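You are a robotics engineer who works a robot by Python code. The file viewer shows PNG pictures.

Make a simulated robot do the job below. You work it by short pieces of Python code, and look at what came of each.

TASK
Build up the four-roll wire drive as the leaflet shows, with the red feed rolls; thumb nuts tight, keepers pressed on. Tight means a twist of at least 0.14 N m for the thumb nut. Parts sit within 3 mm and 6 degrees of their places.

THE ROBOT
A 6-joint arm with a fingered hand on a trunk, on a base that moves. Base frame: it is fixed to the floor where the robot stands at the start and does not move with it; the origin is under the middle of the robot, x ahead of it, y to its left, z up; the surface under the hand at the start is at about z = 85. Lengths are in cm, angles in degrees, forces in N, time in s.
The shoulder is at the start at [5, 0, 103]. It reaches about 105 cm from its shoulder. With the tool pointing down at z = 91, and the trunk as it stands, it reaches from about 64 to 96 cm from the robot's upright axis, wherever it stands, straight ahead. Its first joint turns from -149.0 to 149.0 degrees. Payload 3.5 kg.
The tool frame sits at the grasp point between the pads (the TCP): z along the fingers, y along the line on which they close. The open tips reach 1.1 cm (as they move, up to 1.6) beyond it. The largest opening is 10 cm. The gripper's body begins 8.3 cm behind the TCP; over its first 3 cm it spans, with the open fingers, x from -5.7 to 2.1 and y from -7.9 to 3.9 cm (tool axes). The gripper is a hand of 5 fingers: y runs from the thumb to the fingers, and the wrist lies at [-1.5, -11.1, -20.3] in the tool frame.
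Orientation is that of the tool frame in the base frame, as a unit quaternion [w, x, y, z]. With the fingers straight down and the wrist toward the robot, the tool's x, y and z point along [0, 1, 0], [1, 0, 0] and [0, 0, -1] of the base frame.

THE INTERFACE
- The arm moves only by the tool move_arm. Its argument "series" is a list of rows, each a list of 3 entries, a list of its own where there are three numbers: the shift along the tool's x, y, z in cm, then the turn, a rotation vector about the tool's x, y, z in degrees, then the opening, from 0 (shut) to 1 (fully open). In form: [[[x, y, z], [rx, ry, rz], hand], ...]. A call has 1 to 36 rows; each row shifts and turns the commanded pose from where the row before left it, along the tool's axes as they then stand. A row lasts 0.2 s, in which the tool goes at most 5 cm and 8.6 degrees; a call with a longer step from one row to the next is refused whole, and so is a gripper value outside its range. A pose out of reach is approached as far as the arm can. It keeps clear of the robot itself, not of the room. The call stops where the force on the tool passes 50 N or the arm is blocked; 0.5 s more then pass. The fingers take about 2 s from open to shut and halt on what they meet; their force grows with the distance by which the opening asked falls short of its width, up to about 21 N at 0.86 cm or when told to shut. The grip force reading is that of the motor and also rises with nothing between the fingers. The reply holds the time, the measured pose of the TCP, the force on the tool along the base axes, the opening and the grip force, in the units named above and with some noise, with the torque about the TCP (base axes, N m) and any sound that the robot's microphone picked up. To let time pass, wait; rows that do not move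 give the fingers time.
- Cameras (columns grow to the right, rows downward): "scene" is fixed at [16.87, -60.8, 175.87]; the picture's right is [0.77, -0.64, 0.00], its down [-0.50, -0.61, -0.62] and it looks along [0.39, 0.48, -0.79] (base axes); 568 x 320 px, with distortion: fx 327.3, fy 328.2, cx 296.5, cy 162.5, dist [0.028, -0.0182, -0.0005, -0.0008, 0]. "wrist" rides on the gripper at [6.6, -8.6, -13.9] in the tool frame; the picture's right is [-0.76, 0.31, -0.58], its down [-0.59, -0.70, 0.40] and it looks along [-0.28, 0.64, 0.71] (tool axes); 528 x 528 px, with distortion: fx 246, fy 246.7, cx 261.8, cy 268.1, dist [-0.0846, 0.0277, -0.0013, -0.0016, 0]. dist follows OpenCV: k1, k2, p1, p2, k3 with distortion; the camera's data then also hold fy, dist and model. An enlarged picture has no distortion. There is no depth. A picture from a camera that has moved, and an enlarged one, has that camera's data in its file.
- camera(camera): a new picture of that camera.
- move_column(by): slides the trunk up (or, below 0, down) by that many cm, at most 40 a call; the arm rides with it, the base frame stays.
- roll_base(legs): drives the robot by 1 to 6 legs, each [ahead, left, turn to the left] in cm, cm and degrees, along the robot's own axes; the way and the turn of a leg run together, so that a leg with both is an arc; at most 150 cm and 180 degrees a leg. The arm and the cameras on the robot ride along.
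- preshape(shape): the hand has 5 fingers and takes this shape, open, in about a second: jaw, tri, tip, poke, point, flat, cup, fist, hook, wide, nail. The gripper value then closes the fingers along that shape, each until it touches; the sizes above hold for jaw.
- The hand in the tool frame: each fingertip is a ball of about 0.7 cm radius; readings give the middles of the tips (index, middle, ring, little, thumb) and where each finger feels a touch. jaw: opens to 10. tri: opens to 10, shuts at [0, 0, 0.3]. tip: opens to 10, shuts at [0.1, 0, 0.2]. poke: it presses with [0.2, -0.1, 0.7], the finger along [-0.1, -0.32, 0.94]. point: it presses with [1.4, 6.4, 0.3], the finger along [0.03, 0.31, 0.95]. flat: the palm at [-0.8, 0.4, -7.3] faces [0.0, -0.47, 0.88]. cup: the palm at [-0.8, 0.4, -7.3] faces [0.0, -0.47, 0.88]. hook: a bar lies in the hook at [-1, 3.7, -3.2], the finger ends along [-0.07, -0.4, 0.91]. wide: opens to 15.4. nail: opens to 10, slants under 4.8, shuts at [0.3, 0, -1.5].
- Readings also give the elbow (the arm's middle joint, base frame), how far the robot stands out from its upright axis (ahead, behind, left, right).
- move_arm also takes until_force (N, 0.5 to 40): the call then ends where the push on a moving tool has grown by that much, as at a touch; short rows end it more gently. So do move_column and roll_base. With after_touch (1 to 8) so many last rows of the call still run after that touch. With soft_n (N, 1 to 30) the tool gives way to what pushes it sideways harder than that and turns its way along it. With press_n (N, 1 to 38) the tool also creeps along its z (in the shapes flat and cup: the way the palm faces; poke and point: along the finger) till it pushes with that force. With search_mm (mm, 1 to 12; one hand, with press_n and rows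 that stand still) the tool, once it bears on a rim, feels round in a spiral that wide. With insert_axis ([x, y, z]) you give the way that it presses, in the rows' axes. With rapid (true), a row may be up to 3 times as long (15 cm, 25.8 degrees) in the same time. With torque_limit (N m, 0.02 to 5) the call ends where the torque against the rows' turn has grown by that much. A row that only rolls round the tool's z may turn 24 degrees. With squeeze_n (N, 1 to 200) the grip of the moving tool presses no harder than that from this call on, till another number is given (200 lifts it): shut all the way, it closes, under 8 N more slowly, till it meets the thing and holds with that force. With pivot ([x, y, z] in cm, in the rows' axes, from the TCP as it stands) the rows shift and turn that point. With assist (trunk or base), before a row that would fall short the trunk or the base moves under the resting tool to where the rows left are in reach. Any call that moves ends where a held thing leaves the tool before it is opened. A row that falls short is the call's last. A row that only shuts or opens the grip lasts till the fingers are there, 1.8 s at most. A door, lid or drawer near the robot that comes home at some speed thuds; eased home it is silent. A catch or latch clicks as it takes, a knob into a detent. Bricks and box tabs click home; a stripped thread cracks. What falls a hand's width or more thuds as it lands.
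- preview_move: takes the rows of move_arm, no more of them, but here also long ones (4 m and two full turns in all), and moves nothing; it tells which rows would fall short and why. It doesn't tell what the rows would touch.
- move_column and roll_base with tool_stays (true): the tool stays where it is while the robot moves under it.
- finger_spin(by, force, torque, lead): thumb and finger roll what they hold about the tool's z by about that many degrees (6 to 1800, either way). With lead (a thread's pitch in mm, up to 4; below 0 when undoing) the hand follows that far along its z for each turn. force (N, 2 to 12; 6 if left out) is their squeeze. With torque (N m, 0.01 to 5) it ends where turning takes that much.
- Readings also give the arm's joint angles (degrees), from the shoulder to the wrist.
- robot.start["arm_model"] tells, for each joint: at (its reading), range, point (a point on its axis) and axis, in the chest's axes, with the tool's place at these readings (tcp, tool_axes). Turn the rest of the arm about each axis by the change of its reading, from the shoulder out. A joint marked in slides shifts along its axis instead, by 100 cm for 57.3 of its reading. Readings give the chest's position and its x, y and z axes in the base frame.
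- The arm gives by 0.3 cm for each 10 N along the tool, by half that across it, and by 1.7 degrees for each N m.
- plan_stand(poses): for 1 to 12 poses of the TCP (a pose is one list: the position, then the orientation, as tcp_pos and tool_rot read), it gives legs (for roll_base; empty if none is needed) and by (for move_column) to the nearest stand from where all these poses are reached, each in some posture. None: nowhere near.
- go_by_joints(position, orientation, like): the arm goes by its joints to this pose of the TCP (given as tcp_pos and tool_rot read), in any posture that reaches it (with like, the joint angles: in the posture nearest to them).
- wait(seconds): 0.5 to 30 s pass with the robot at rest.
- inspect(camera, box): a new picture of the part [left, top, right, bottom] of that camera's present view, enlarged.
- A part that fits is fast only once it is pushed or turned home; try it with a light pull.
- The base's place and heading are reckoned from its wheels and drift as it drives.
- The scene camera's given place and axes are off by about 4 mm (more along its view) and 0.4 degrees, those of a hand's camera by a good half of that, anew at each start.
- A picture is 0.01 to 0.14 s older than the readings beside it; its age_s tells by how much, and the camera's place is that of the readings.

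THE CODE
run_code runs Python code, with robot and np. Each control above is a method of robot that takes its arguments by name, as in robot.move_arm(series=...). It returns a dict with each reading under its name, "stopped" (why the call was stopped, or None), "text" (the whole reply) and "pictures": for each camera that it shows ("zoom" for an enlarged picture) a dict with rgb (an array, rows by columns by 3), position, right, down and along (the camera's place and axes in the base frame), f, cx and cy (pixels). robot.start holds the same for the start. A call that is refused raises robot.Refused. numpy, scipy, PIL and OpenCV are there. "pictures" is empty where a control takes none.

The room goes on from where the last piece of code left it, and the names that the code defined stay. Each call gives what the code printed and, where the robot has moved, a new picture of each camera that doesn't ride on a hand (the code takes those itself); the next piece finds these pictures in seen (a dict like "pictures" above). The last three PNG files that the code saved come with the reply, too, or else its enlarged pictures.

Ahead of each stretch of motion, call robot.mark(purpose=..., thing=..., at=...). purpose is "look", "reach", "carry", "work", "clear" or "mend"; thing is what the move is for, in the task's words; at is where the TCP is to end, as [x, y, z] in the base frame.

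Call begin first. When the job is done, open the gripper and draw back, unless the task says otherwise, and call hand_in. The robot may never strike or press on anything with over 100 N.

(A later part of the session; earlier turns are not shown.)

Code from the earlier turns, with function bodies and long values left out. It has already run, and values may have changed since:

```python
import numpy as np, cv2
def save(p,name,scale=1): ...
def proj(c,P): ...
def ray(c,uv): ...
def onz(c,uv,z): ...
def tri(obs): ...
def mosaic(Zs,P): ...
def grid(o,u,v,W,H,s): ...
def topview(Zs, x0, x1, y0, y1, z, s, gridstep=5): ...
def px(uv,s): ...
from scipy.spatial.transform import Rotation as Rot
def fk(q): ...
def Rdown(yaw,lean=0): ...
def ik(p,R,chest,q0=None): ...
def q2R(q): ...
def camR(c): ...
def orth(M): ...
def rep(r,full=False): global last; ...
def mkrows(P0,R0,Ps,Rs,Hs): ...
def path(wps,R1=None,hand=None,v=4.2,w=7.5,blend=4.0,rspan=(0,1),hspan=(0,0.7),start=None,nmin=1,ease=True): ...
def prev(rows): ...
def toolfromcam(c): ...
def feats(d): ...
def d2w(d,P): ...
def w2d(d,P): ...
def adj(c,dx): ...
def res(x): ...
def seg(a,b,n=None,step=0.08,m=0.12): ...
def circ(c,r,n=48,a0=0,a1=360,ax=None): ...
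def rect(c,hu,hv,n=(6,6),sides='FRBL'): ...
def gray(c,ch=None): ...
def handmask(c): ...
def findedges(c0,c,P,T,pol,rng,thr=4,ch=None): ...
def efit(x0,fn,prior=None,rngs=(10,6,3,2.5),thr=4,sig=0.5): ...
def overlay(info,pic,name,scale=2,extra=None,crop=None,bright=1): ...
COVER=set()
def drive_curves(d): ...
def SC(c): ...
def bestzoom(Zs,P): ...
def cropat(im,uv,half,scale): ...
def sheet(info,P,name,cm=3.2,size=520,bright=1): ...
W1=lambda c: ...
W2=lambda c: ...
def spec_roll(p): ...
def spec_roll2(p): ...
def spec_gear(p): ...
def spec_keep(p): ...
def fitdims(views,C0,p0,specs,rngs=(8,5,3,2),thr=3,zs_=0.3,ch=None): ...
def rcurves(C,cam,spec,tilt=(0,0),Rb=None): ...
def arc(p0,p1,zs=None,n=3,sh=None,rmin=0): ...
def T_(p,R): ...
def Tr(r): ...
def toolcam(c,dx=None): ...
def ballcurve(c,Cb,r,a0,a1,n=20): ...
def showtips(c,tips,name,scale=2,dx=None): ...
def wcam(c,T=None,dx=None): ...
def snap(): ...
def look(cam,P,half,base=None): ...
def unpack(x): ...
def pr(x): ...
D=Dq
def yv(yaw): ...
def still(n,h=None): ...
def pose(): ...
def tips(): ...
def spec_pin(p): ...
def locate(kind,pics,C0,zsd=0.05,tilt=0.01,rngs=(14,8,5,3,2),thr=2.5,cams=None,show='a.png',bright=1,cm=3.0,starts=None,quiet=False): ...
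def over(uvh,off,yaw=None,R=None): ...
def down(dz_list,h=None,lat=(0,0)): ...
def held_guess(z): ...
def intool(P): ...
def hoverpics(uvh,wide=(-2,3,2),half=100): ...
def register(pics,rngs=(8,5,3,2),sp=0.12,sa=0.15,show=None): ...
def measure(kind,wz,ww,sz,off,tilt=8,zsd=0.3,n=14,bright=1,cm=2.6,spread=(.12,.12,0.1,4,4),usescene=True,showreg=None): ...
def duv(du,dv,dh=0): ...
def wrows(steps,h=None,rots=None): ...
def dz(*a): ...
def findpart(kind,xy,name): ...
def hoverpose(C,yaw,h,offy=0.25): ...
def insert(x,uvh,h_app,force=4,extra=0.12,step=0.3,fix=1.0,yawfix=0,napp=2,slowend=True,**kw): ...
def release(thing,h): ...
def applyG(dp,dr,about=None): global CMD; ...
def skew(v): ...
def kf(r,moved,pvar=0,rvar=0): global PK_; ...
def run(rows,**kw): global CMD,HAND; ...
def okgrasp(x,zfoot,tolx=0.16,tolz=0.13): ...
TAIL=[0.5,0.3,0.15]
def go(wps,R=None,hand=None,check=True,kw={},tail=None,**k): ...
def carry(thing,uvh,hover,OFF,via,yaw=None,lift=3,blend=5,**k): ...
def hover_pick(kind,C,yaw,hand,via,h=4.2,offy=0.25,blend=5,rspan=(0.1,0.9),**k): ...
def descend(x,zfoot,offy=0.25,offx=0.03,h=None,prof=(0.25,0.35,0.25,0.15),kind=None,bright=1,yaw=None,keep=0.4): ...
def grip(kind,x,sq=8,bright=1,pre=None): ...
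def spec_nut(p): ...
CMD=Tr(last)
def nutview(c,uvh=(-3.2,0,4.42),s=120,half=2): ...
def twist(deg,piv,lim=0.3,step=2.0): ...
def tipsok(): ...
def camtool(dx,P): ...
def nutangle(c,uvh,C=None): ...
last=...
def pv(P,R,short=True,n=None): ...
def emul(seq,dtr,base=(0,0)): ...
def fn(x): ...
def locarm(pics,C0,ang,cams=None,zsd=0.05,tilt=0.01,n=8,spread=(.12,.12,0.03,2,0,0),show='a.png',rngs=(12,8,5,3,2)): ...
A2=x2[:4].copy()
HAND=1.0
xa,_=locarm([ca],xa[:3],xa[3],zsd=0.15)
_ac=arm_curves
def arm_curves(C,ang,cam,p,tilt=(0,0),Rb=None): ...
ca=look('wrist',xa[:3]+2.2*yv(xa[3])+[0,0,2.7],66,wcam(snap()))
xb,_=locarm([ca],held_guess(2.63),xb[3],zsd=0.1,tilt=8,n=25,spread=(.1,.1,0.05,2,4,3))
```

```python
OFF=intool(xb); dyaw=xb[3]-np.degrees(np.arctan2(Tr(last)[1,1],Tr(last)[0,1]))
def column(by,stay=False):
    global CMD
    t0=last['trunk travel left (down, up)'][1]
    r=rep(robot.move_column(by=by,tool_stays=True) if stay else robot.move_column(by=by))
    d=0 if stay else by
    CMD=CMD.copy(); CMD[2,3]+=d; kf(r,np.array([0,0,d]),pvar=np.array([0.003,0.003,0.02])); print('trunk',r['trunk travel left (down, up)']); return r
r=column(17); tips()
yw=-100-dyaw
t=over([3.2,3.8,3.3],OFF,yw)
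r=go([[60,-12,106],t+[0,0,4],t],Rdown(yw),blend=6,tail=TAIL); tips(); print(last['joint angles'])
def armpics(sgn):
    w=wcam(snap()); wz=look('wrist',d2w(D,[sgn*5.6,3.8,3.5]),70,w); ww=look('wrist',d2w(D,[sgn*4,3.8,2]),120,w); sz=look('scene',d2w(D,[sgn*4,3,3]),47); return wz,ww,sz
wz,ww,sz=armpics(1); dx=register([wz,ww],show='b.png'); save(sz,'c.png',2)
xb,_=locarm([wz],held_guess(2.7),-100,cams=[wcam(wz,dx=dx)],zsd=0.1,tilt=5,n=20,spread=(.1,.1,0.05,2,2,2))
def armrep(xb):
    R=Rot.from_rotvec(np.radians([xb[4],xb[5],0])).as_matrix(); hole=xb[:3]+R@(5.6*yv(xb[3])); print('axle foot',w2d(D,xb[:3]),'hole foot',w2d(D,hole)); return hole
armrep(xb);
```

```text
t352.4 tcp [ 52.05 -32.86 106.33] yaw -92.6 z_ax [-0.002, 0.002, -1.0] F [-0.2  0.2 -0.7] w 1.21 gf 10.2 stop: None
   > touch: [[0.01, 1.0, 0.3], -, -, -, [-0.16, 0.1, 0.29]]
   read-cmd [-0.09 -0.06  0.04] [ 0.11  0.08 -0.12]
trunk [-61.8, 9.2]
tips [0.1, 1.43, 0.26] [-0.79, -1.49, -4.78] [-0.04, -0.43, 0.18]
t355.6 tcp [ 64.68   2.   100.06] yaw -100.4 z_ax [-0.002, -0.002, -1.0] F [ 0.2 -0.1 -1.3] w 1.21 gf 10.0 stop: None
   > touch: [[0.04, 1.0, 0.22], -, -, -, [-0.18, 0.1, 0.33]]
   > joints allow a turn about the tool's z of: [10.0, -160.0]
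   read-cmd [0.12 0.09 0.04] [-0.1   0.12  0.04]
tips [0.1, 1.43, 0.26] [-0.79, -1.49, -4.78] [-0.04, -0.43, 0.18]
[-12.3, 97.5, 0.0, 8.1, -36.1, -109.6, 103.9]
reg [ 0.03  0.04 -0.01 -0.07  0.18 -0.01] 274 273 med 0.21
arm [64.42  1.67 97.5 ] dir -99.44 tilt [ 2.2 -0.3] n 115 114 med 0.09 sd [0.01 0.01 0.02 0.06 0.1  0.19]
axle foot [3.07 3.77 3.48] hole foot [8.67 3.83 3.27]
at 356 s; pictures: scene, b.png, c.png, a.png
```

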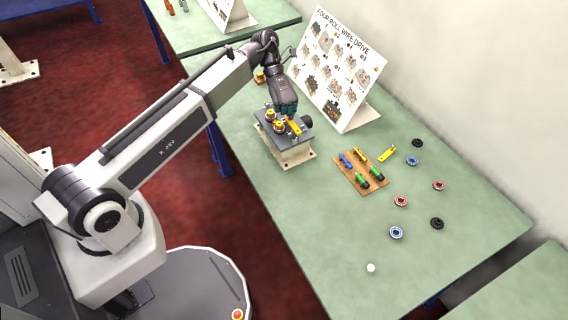

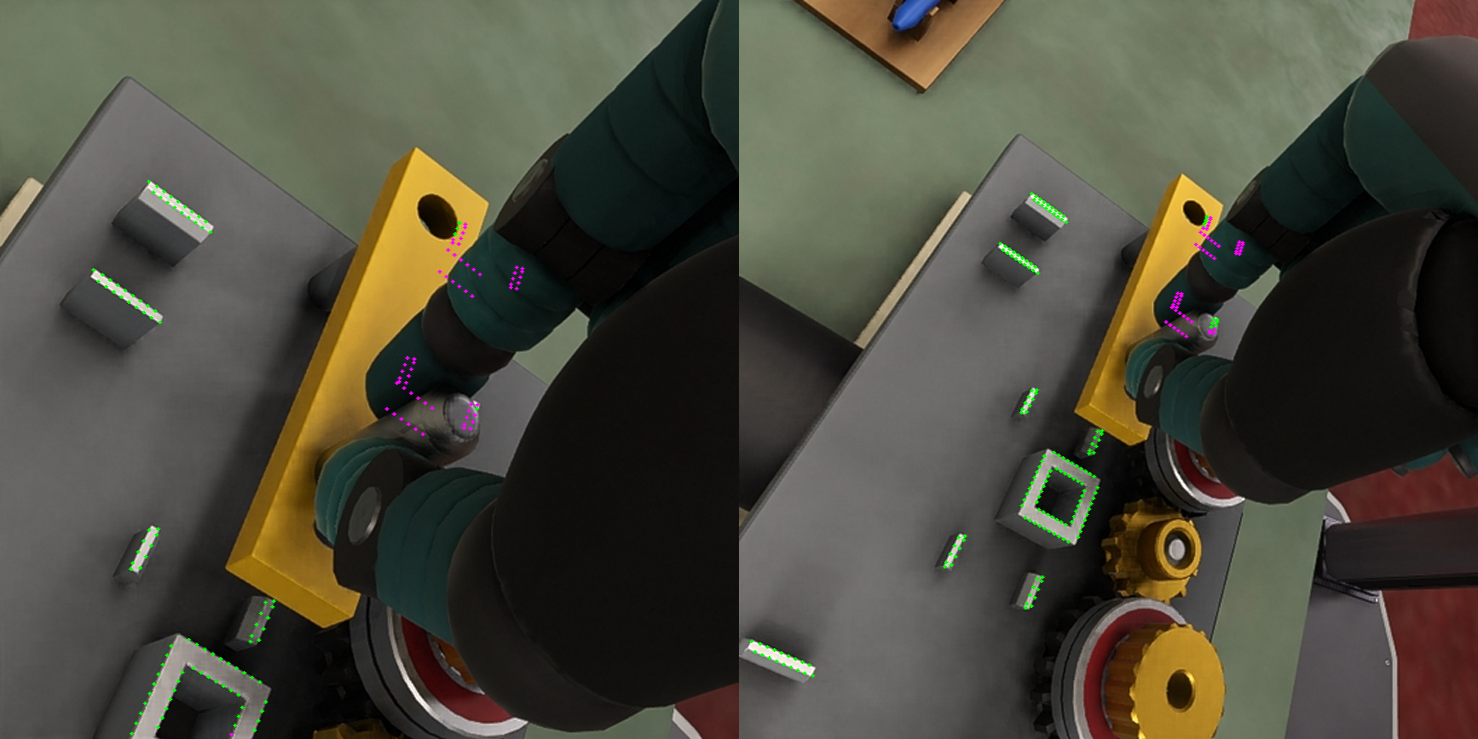

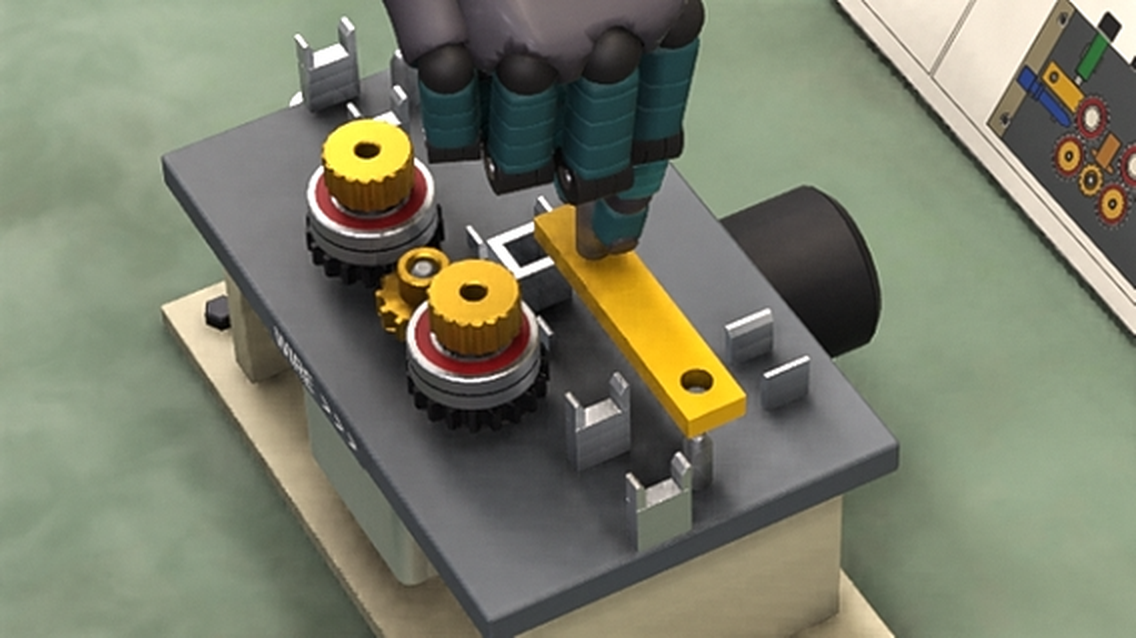

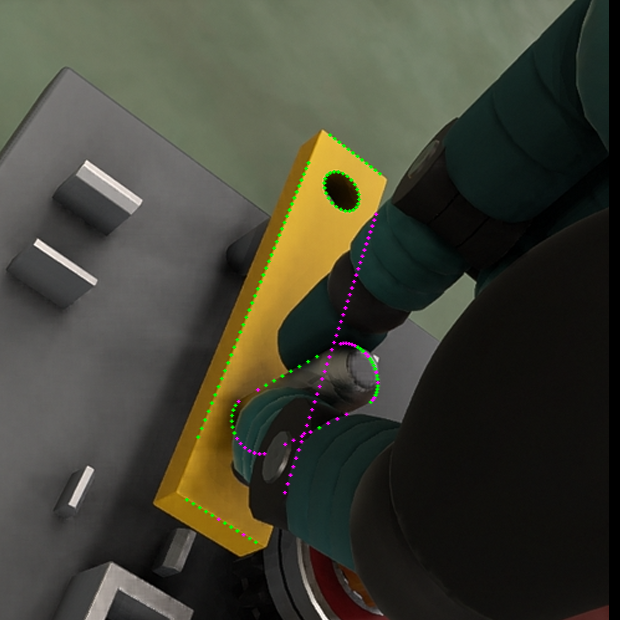

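```python
xb,_=locarm([wz,sz],xb[:3],xb[3],cams=[wcam(wz,dx=dx),SC(sz)],zsd=0.2,tilt=5,n=4,spread=(.05,.05,0.05,0.5,1,1),show='b.png'); armrep(xb)
r=insert(np.r_[xb[:3],xb[4:6]],[3.2,3.82,0.0],2.8,force=4,yawfix=-100-xb[3],napp=2,step=0.25,extra=0.15)
wz,ww,sz=armpics(1); dx=register([wz,ww])
xb,_=locarm([wz,sz],held_guess(2.6),-100,cams=[wcam(wz,dx=dx),SC(sz)],zsd=0.2,tilt=5,n=14,spread=(.1,.1,0.05,1,1,1)); armrep(xb);
```

```text
arm [64.37  1.61 97.39] dir -99.37 tilt [ 1.9  -0.28] n 252 248 med 0.16 sd [0.01 0.   0.01 0.05 0.06 0.18]
axle foot [3.14 3.73 3.38] hole foot [8.74 3.8  3.19]
t359.6 tcp [64.82  1.89 96.77] yaw -101.3 z_ax [-0.001, -0.032, -0.999] F [-0.1 -0.7  0.9] w 1.19 gf 10.1 stop: stopped in row 16: the force on the tool changed by as much as was asked; the commanded pose now lies on the row's line, as far along as the tool got
   > touch: [[0.0, 1.0, 0.27], -, -, -, [0.06, 0.08, 0.28]]
   > joints allow a turn about the tool's z of: [10.0, -170.0]
   > stopped in row 16: the force on the tool changed by as much as was asked; the commanded pose now lies on the row's line, as far along as the tool got
   read-cmd [ 0.15 -0.05  0.28] [ 0.07 -0.25 -0.13]
tips [0.1, 1.43, 0.26] [-0.79, -1.49, -4.78] [0.11, -0.45, 0.37]
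foot now about h=0.09 (seat 0.00)
reg [ 0.12  0.14  0.07 -0.17 -0.15  0.11] 238 237 med 0.24
arm [64.48  1.5  94.09] dir -100.81 tilt [-0.09 -1.03] n 216 213 med 0.17 sd [0.01 0.   0.01 0.06 0.07 0.23]
axle foot [3.23 3.86 0.08] hole foot [8.83 3.78 0.07]
at 360 s; pictures: scene, b.png, a.png
```

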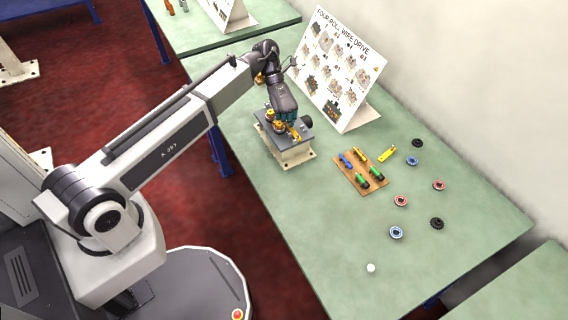

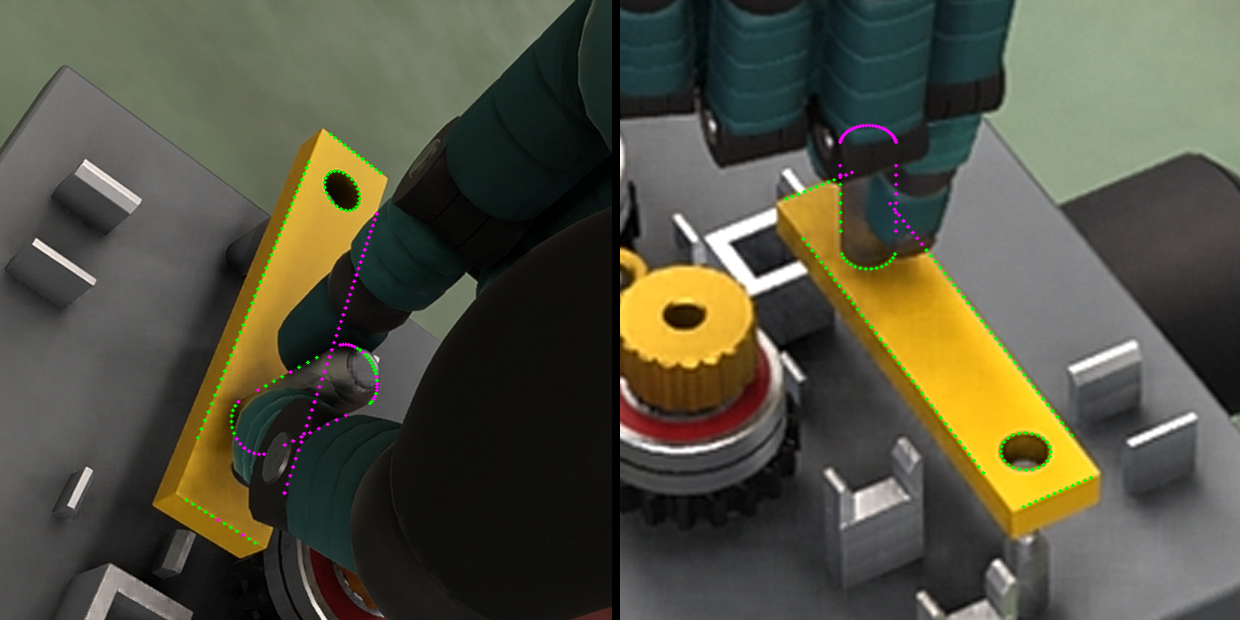

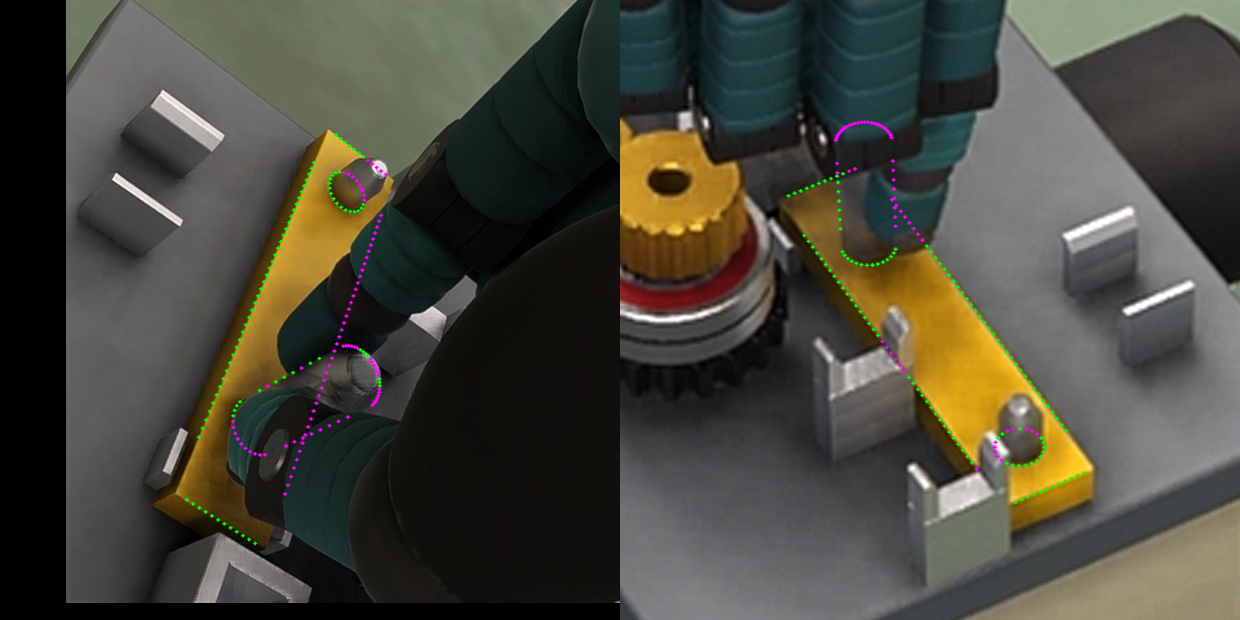

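```python
def release2(thing,h,offy,h2=None):
    robot.mark(purpose='clear',thing=thing,at=(pose()[0]+[0,0,4]).tolist())
    h2=h if h2 is None else h2
    r=run(still(1,h)+[[[0,offy,0],[0,0,0],h]]+([[[0,0,-0.2],[0,0,0],h2]] if h2!=h else [])); tips(); return r
release2('first pressure arm',0.19,0.35)
ywp=A2[3]+180
robot.mark(purpose='reach',thing='second pressure arm',at=hoverpose(A2[:3],ywp,2.7,0.2).tolist())
p0=pose()[0]
_,c=hover_pick(None,A2[:3],ywp,0.27,[p0+[0,0,5],[74,-14,102],[88,-23,98]],h=5.3,offy=0.2,blend=5,rspan=(0.12,0.8),hspan=(0.2,0.5))
print(last['joint angles'],last['trunk travel left (down, up)'])
ca=look('wrist',A2[:3]+2.0*yv(A2[3])+[0,0,1.2],80,wcam(snap()))
xa,_=locarm([ca],A2[:3],A2[3],zsd=0.1); print('in tool',intool(xa))
sz=look('scene',d2w(D,[2,3,2]),47); save(sz,'b.png',2)
```

```text
t361.1 tcp [64.7   1.65 96.64] yaw -101.3 z_ax [-0.001, -0.032, -0.999] F [-0.4 -0.2  0.5] w 2.05 gf 0.0 stop: None
   > joints allow a turn about the tool's z of: [10.0, -170.0]
   read-cmd [ 0.06  0.06 -0.14] [ 0.06 -0.24 -0.12]
tips [0.07, 2.23, 0.36] [-0.88, -1.32, -3.8] [-0.04, -1.71, 0.27]
t367.6 tcp [ 90.12 -23.76  90.24] yaw 3.2 z_ax [0.003, -0.003, -1.0] F [-0.6  0.8 -0.9] w 2.67 gf 0.1 stop: None
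   > joints allow a turn about the tool's z of: [70.0, -20.0]
   read-cmd [-0.14 -0.12 -0.08] [-0.16 -0.17 -0.26]
tips [0.02, 2.04, 0.36] [-0.87, -1.22, -3.22] [-0.07, -2.11, 0.25]
[19.2, 88.7, 0.0, 17.5, 16.1, -54.8, -27.8] [-61.7, 9.3]
arm [ 90.29 -23.68  85.12] dir -176.71 tilt [ 0. -0.] n 154 153 med 0.17 sd [0.   0.   0.01 0.04 0.01 0.01]
in tool [0.09 0.16 5.12]
at 368 s; pictures: scene, a.png, b.png
```

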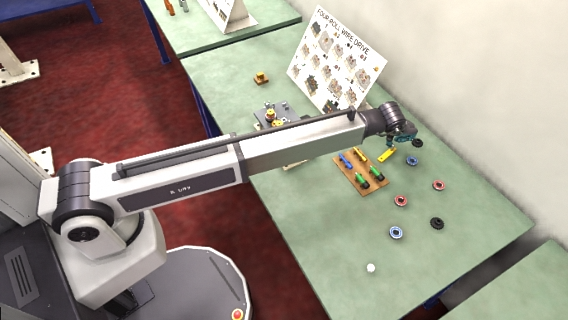

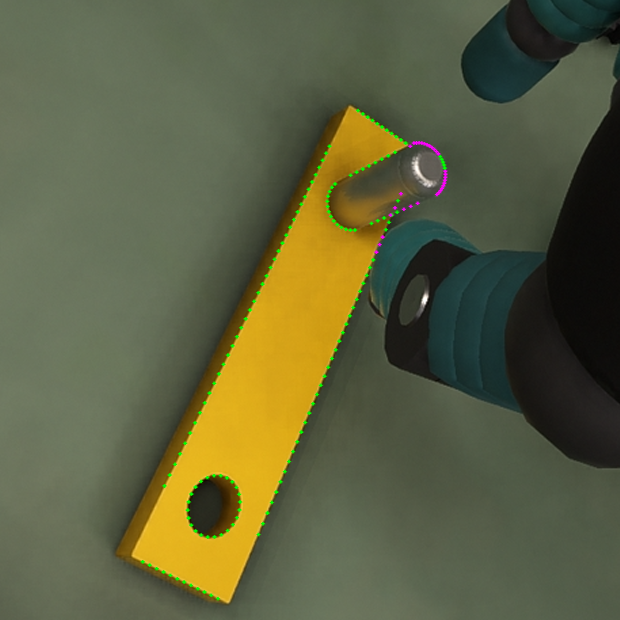

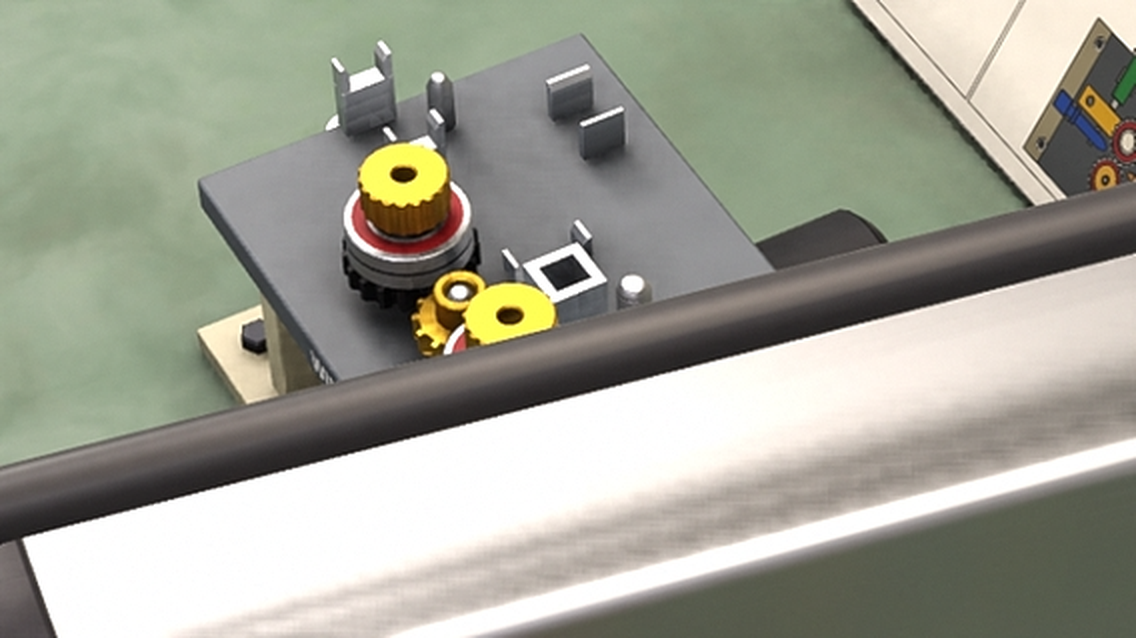

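```python
descend(xa,2.75,offy=0.2,offx=0.03)
ca=look('wrist',xa[:3]+2.0*yv(xa[3])+[0,0,1.2],92,wcam(snap()))
xa,_=locarm([ca],xa[:3],xa[3],zsd=0.15,show=None); pt=intool(xa); print('in tool',pt)
pre=[[[pt[0]-0.02,0,0],[0,0,0],HAND]] if abs(pt[0]-0.02)>0.13 else []
run(pre+still(1,0.0)+still(1,0.0),squeeze_n=11); tips()
robot.mark(purpose='carry',thing='second pressure arm',at=over([-3.2,3.8,0],[0,0.3,2.8],-100).tolist())
r=run(down([-0.2,-0.4,-0.5,-0.4])); tips()
ca=look('wrist',xa[:3]+2.0*yv(xa[3])+[0,0,2.7],92,wcam(snap()))
xb,_=locarm([ca],held_guess(pt[2]),xa[3],zsd=0.1,tilt=8,n=25,spread=(.1,.1,0.05,2,3,4)); print('in tool',intool(xb))
```

```text
t368.7 tcp [ 90.08 -24.01  87.9 ] yaw 3.2 z_ax [0.003, -0.003, -1.0] F [ 0.5  0.9 -1.4] w 2.67 gf 0.1 stop: None
   > joints allow a turn about the tool's z of: [70.0, -20.0]
   read-cmd [-0.04 -0.33 -0.01] [-0.16 -0.17 -0.23]
part in tool [0.33 0.22 2.78]
arm [ 90.2  -23.77  85.16] dir -176.71 tilt [ 0. -0.] n 148 148 med 0.15 sd [0.   0.   0.01 0.04 0.01 0.01]
in tool [0.24 0.12 2.74]
t370.8 tcp [ 90.17 -23.66  87.83] yaw 3.2 z_ax [0.003, -0.003, -1.0] F [-0.8  0.8 -0.4] w 1.43 gf 8.9 stop: None
   > mean force: [0.18, 0.18, 0.17]
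   > touch: [[0.0, 0.68, 0.33], -, -, -, [-0.09, -0.19, 0.3]]
   > joints allow a turn about the tool's z of: [70.0, -20.0]
   read-cmd [ 0.07 -0.13 -0.08] [-0.15 -0.16 -0.21]
tips [0.06, 1.14, 0.32] [-0.9, -1.19, -3.49] [0.04, -0.81, 0.38]
t372.1 tcp [ 90.01 -23.8   89.27] yaw 3.2 z_ax [0.003, -0.003, -1.0] F [0.3 0.4 0.2] w 0.45 gf 10.9 stop: None
   > touch: [[0.08, 0.68, 0.34], -, -, -, [0.02, -0.21, 0.28]]
   > joints allow a turn about the tool's z of: [70.0, -20.0]
   read-cmd [-0.09 -0.27 -0.14] [-0.15 -0.16 -0.21]
tips [0.2, 1.05, 0.33] [-0.78, -1.55, -4.59] [0.04, -0.81, 0.38]
arm [ 90.08 -23.7   87.  ] dir -172.91 tilt [-16.8    2.93] n 93 91 med 0.10 sd [0.02 0.01 0.03 0.12 0.4  0.39]
in tool [0.1  0.07 2.27]
at 372 s; pictures: scene, a.png
```

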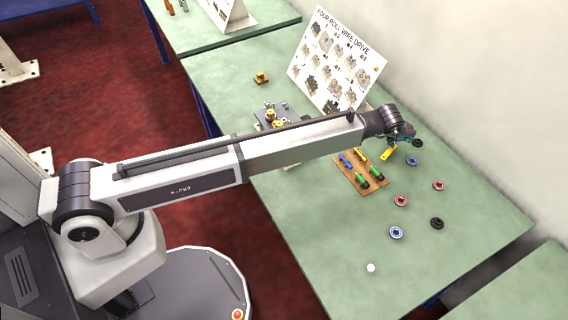

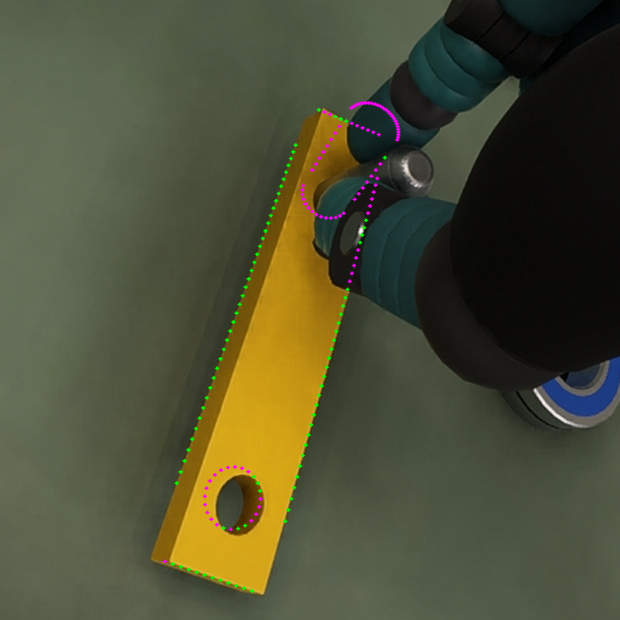

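```python
xb,_=locarm([ca],held_guess(pt[2]),xa[3],zsd=0.1,tilt=8,n=60,spread=(.12,.12,0.05,6,2,6),rngs=(16,10,6,3,2)); print('in tool',intool(xb)); save(ca,'b.png',2)
```

```text
arm [ 90.32 -23.84  86.51] dir -171.47 tilt [ 1.72 -0.14] n 129 129 med 0.11 sd [0.01 0.01 0.01 0.12 0.21 0.24]
in tool [-0.05  0.3   2.77]
at 372 s; pictures: a.png, b.png
```

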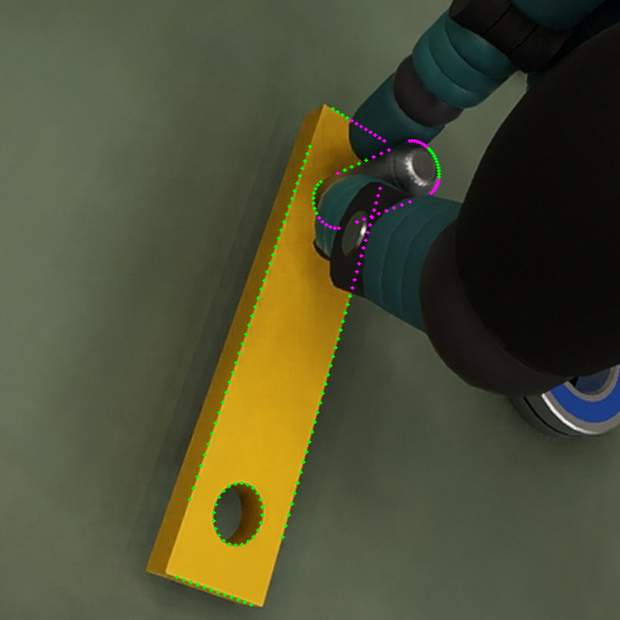

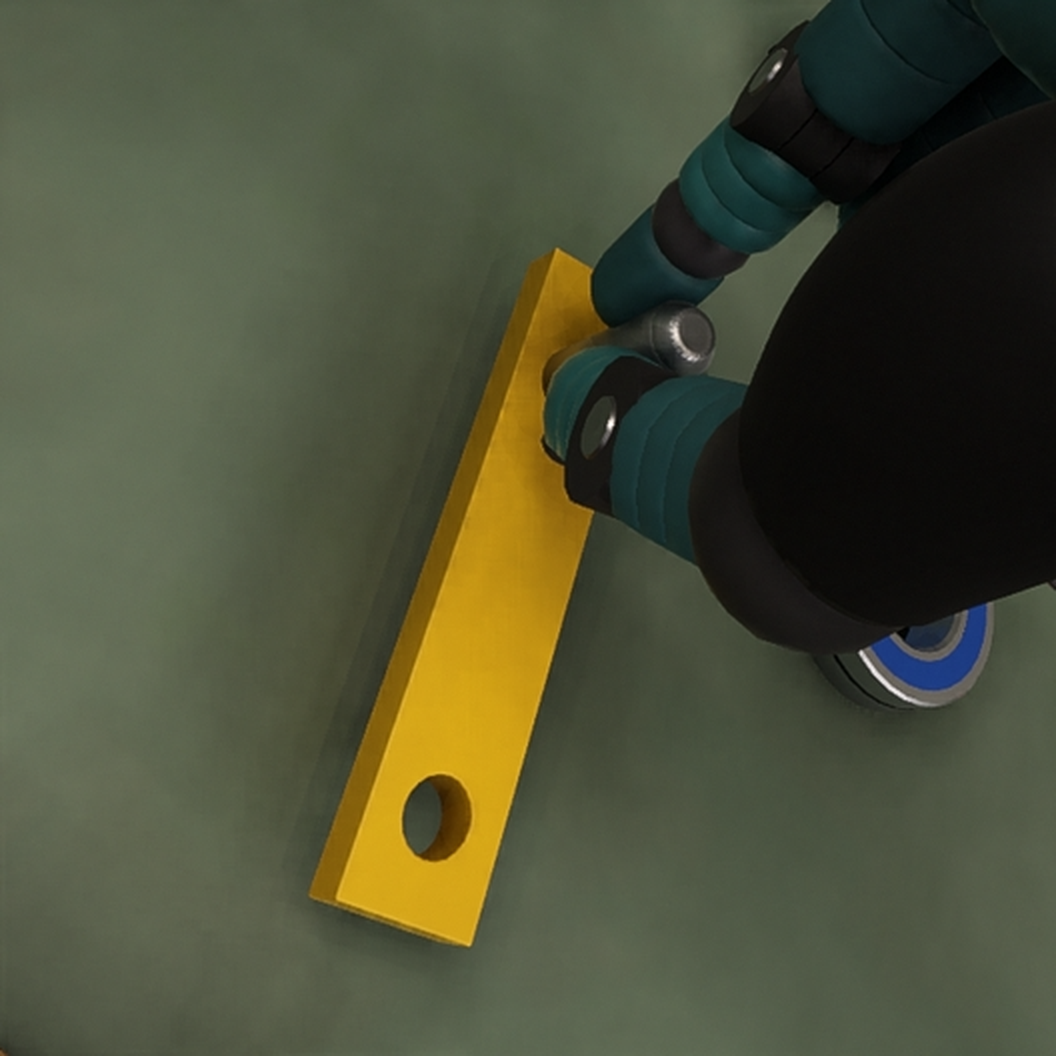

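```python
OFF=intool(xb); dyaw=xb[3]-np.degrees(np.arctan2(Tr(last)[1,1],Tr(last)[0,1]))
r=column(9); tips()
yw=-280-dyaw; print(yw)
t=over([-3.2,3.8,3.3],OFF,yw)
r=go([[77,-17,104],t+[0,-1,4.5],t],Rdown(yw),blend=6,tail=TAIL,rspan=(0.03,0.85)); tips(); print(last['joint angles'])
COVER.add('armR')
wz,ww,sz=armpics(-1); wz=look('wrist',d2w(D,[-5.3,3.8,3.8]),92,wcam(snap())); dx=register([wz,ww],show='b.png')
xb,_=locarm([wz,sz],held_guess(2.77),80,cams=[wcam(wz,dx=dx),SC(sz)],zsd=0.1,tilt=5,n=30,spread=(.1,.1,0.05,4,2,2),rngs=(16,10,6,3,2)); armrep(xb);
```

```text
t373.7 tcp [ 90.07 -23.67  98.28] yaw 3.2 z_ax [0.003, -0.003, -1.0] F [0.7 0.8 0.1] w 0.47 gf 11.1 stop: None
   > touch: [[0.14, 0.7, 0.26], -, -, -, [-0.04, -0.05, 0.29]]
   read-cmd [-0.01 -0.1  -0.09] [-0.14 -0.15 -0.18]
trunk [-70.7, 0.3]
tips [0.2, 1.05, 0.33] [-0.81, -1.56, -4.86] [0.04, -0.81, 0.38]
-105.36485595613576
t378.2 tcp [ 65.6    7.99 102.51] yaw -105.5 z_ax [0.004, -0.003, -1.0] F [0.  1.1 0.3] w 0.0 gf 4.1 stop: stopped in row 21: the held thing left the tool; the commanded pose is now the measured one
   > joints allow a turn about the tool's z of: [10.0, -240.0]
   > stopped in row 21: the held thing left the tool; the commanded pose is now the measured one
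tips [0.21, 0.71, 0.15] [-0.95, -1.21, -3.6] [0.21, -0.57, 0.19]
[-17.0, 91.4, 0.0, 9.8, -32.8, -109.9, 116.3]
reg [ 0.03 -0.01 -0.05 -0.3  -0.27  0.02] 484 484 med 0.17
arm [65.71  7.81 99.8 ] dir 85.17 tilt [-10.72  -3.79] n 45 43 med 0.39 sd [0.02 0.01 0.02 0.27 0.24 0.62]
axle foot [-3.2   3.98  5.79] hole foot [-8.69  3.52  4.78]
at 379 s; pictures: scene, b.png, a.png
```

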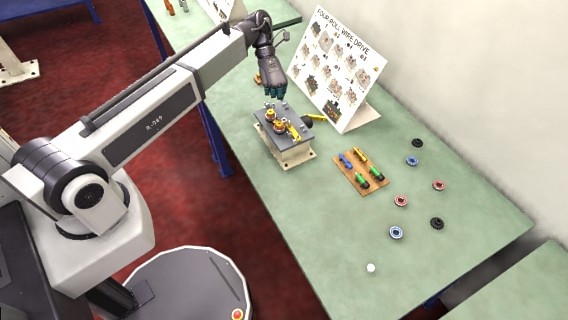

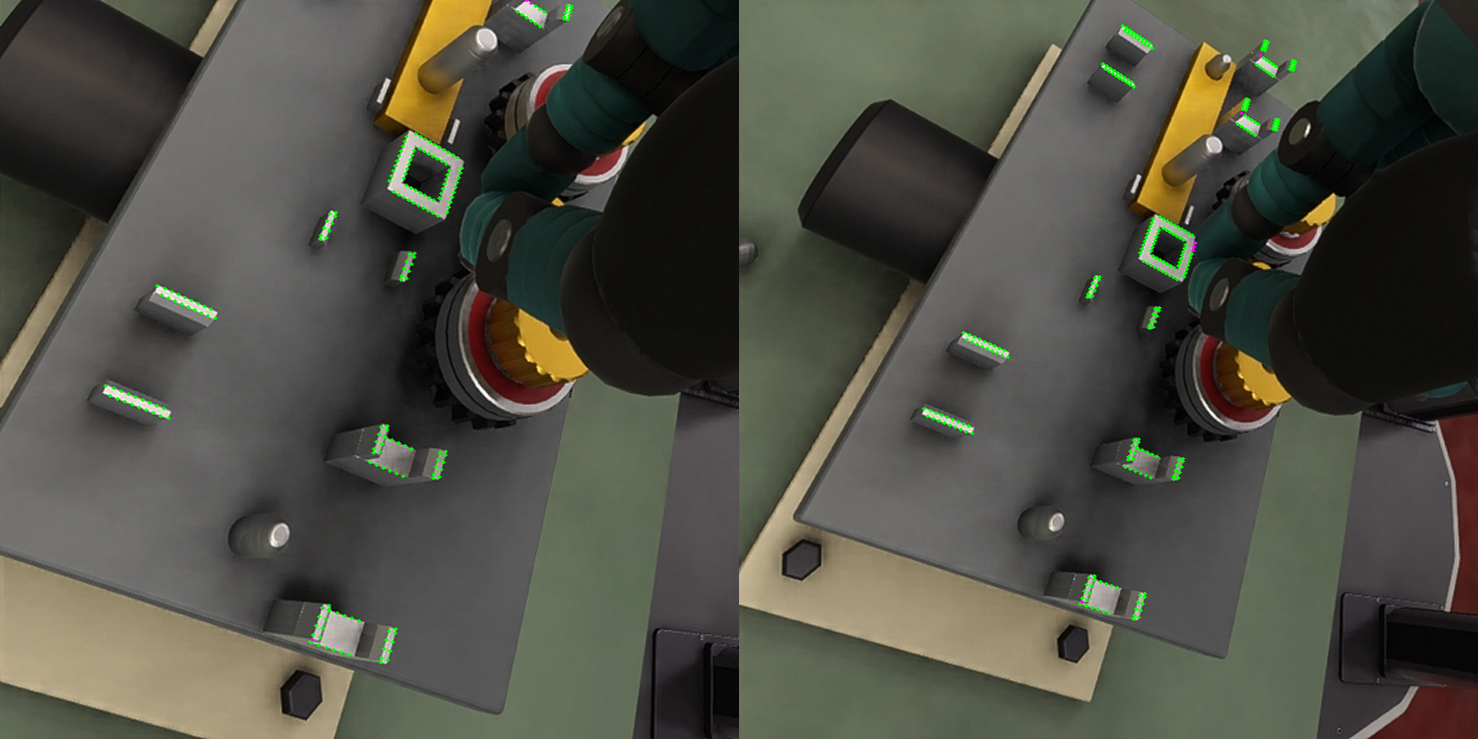

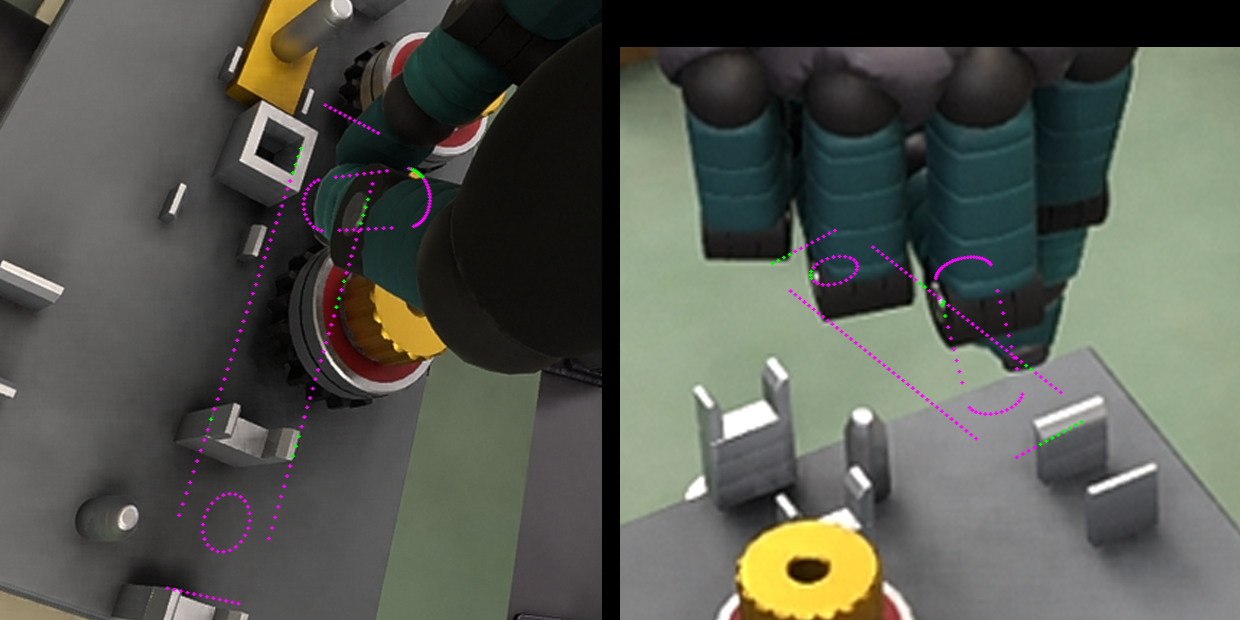

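```python
print(last['text'])
sz=look('scene',[76,5,87],47); save(sz,'a.png',3)
w=snap(); save(w,'b.png',2)
cz=look('wrist',[80,3,86],60,wcam(w)); save(cz,'c.png',2)
```

```text
t: 378.2
tcp_pos: [65.6, 7.99, 102.51]
tool_rot: [0.001, 0.991, -0.135, 0.002]
force: [0.0, 1.1, 0.3]
ft_torque: [0.0, 0.02, 0.0]
gripper_width: 0.0
gripper_force: 4.1
shape: tip
fingertips: [[0.21, 0.71, 0.15], [-0.95, -1.21, -3.6], [-2.45, -1.73, -4.09], [-3.29, -1.64, -4.85], [0.21, -0.57, 0.19]]
joint angles: [-17.0, 91.4, 0.0, 9.8, -32.8, -109.9, 116.3]
elbow: [57.35, 16.04, 122.46]
joints allow a turn about the tool's z of: [10.0, -240.0]
trunk travel left (down, up): [-70.7, 0.3]
robot x, y, heading: [-0.08, -0.04, 0.0]
stands out: [76.8, 31.0, 31.0, 31.0]
chest position: [-0.07, 0.08, 121.15]
chest axes: [[1.0, 0.0, 0.0006], [0.0, 1.0, -0.001], [-0.0006, 0.001, 1.0]]
stopped in row 21: the held thing left the tool; the commanded pose is now the measured one
at 379 s; pictures: a.png, b.png, c.png
```

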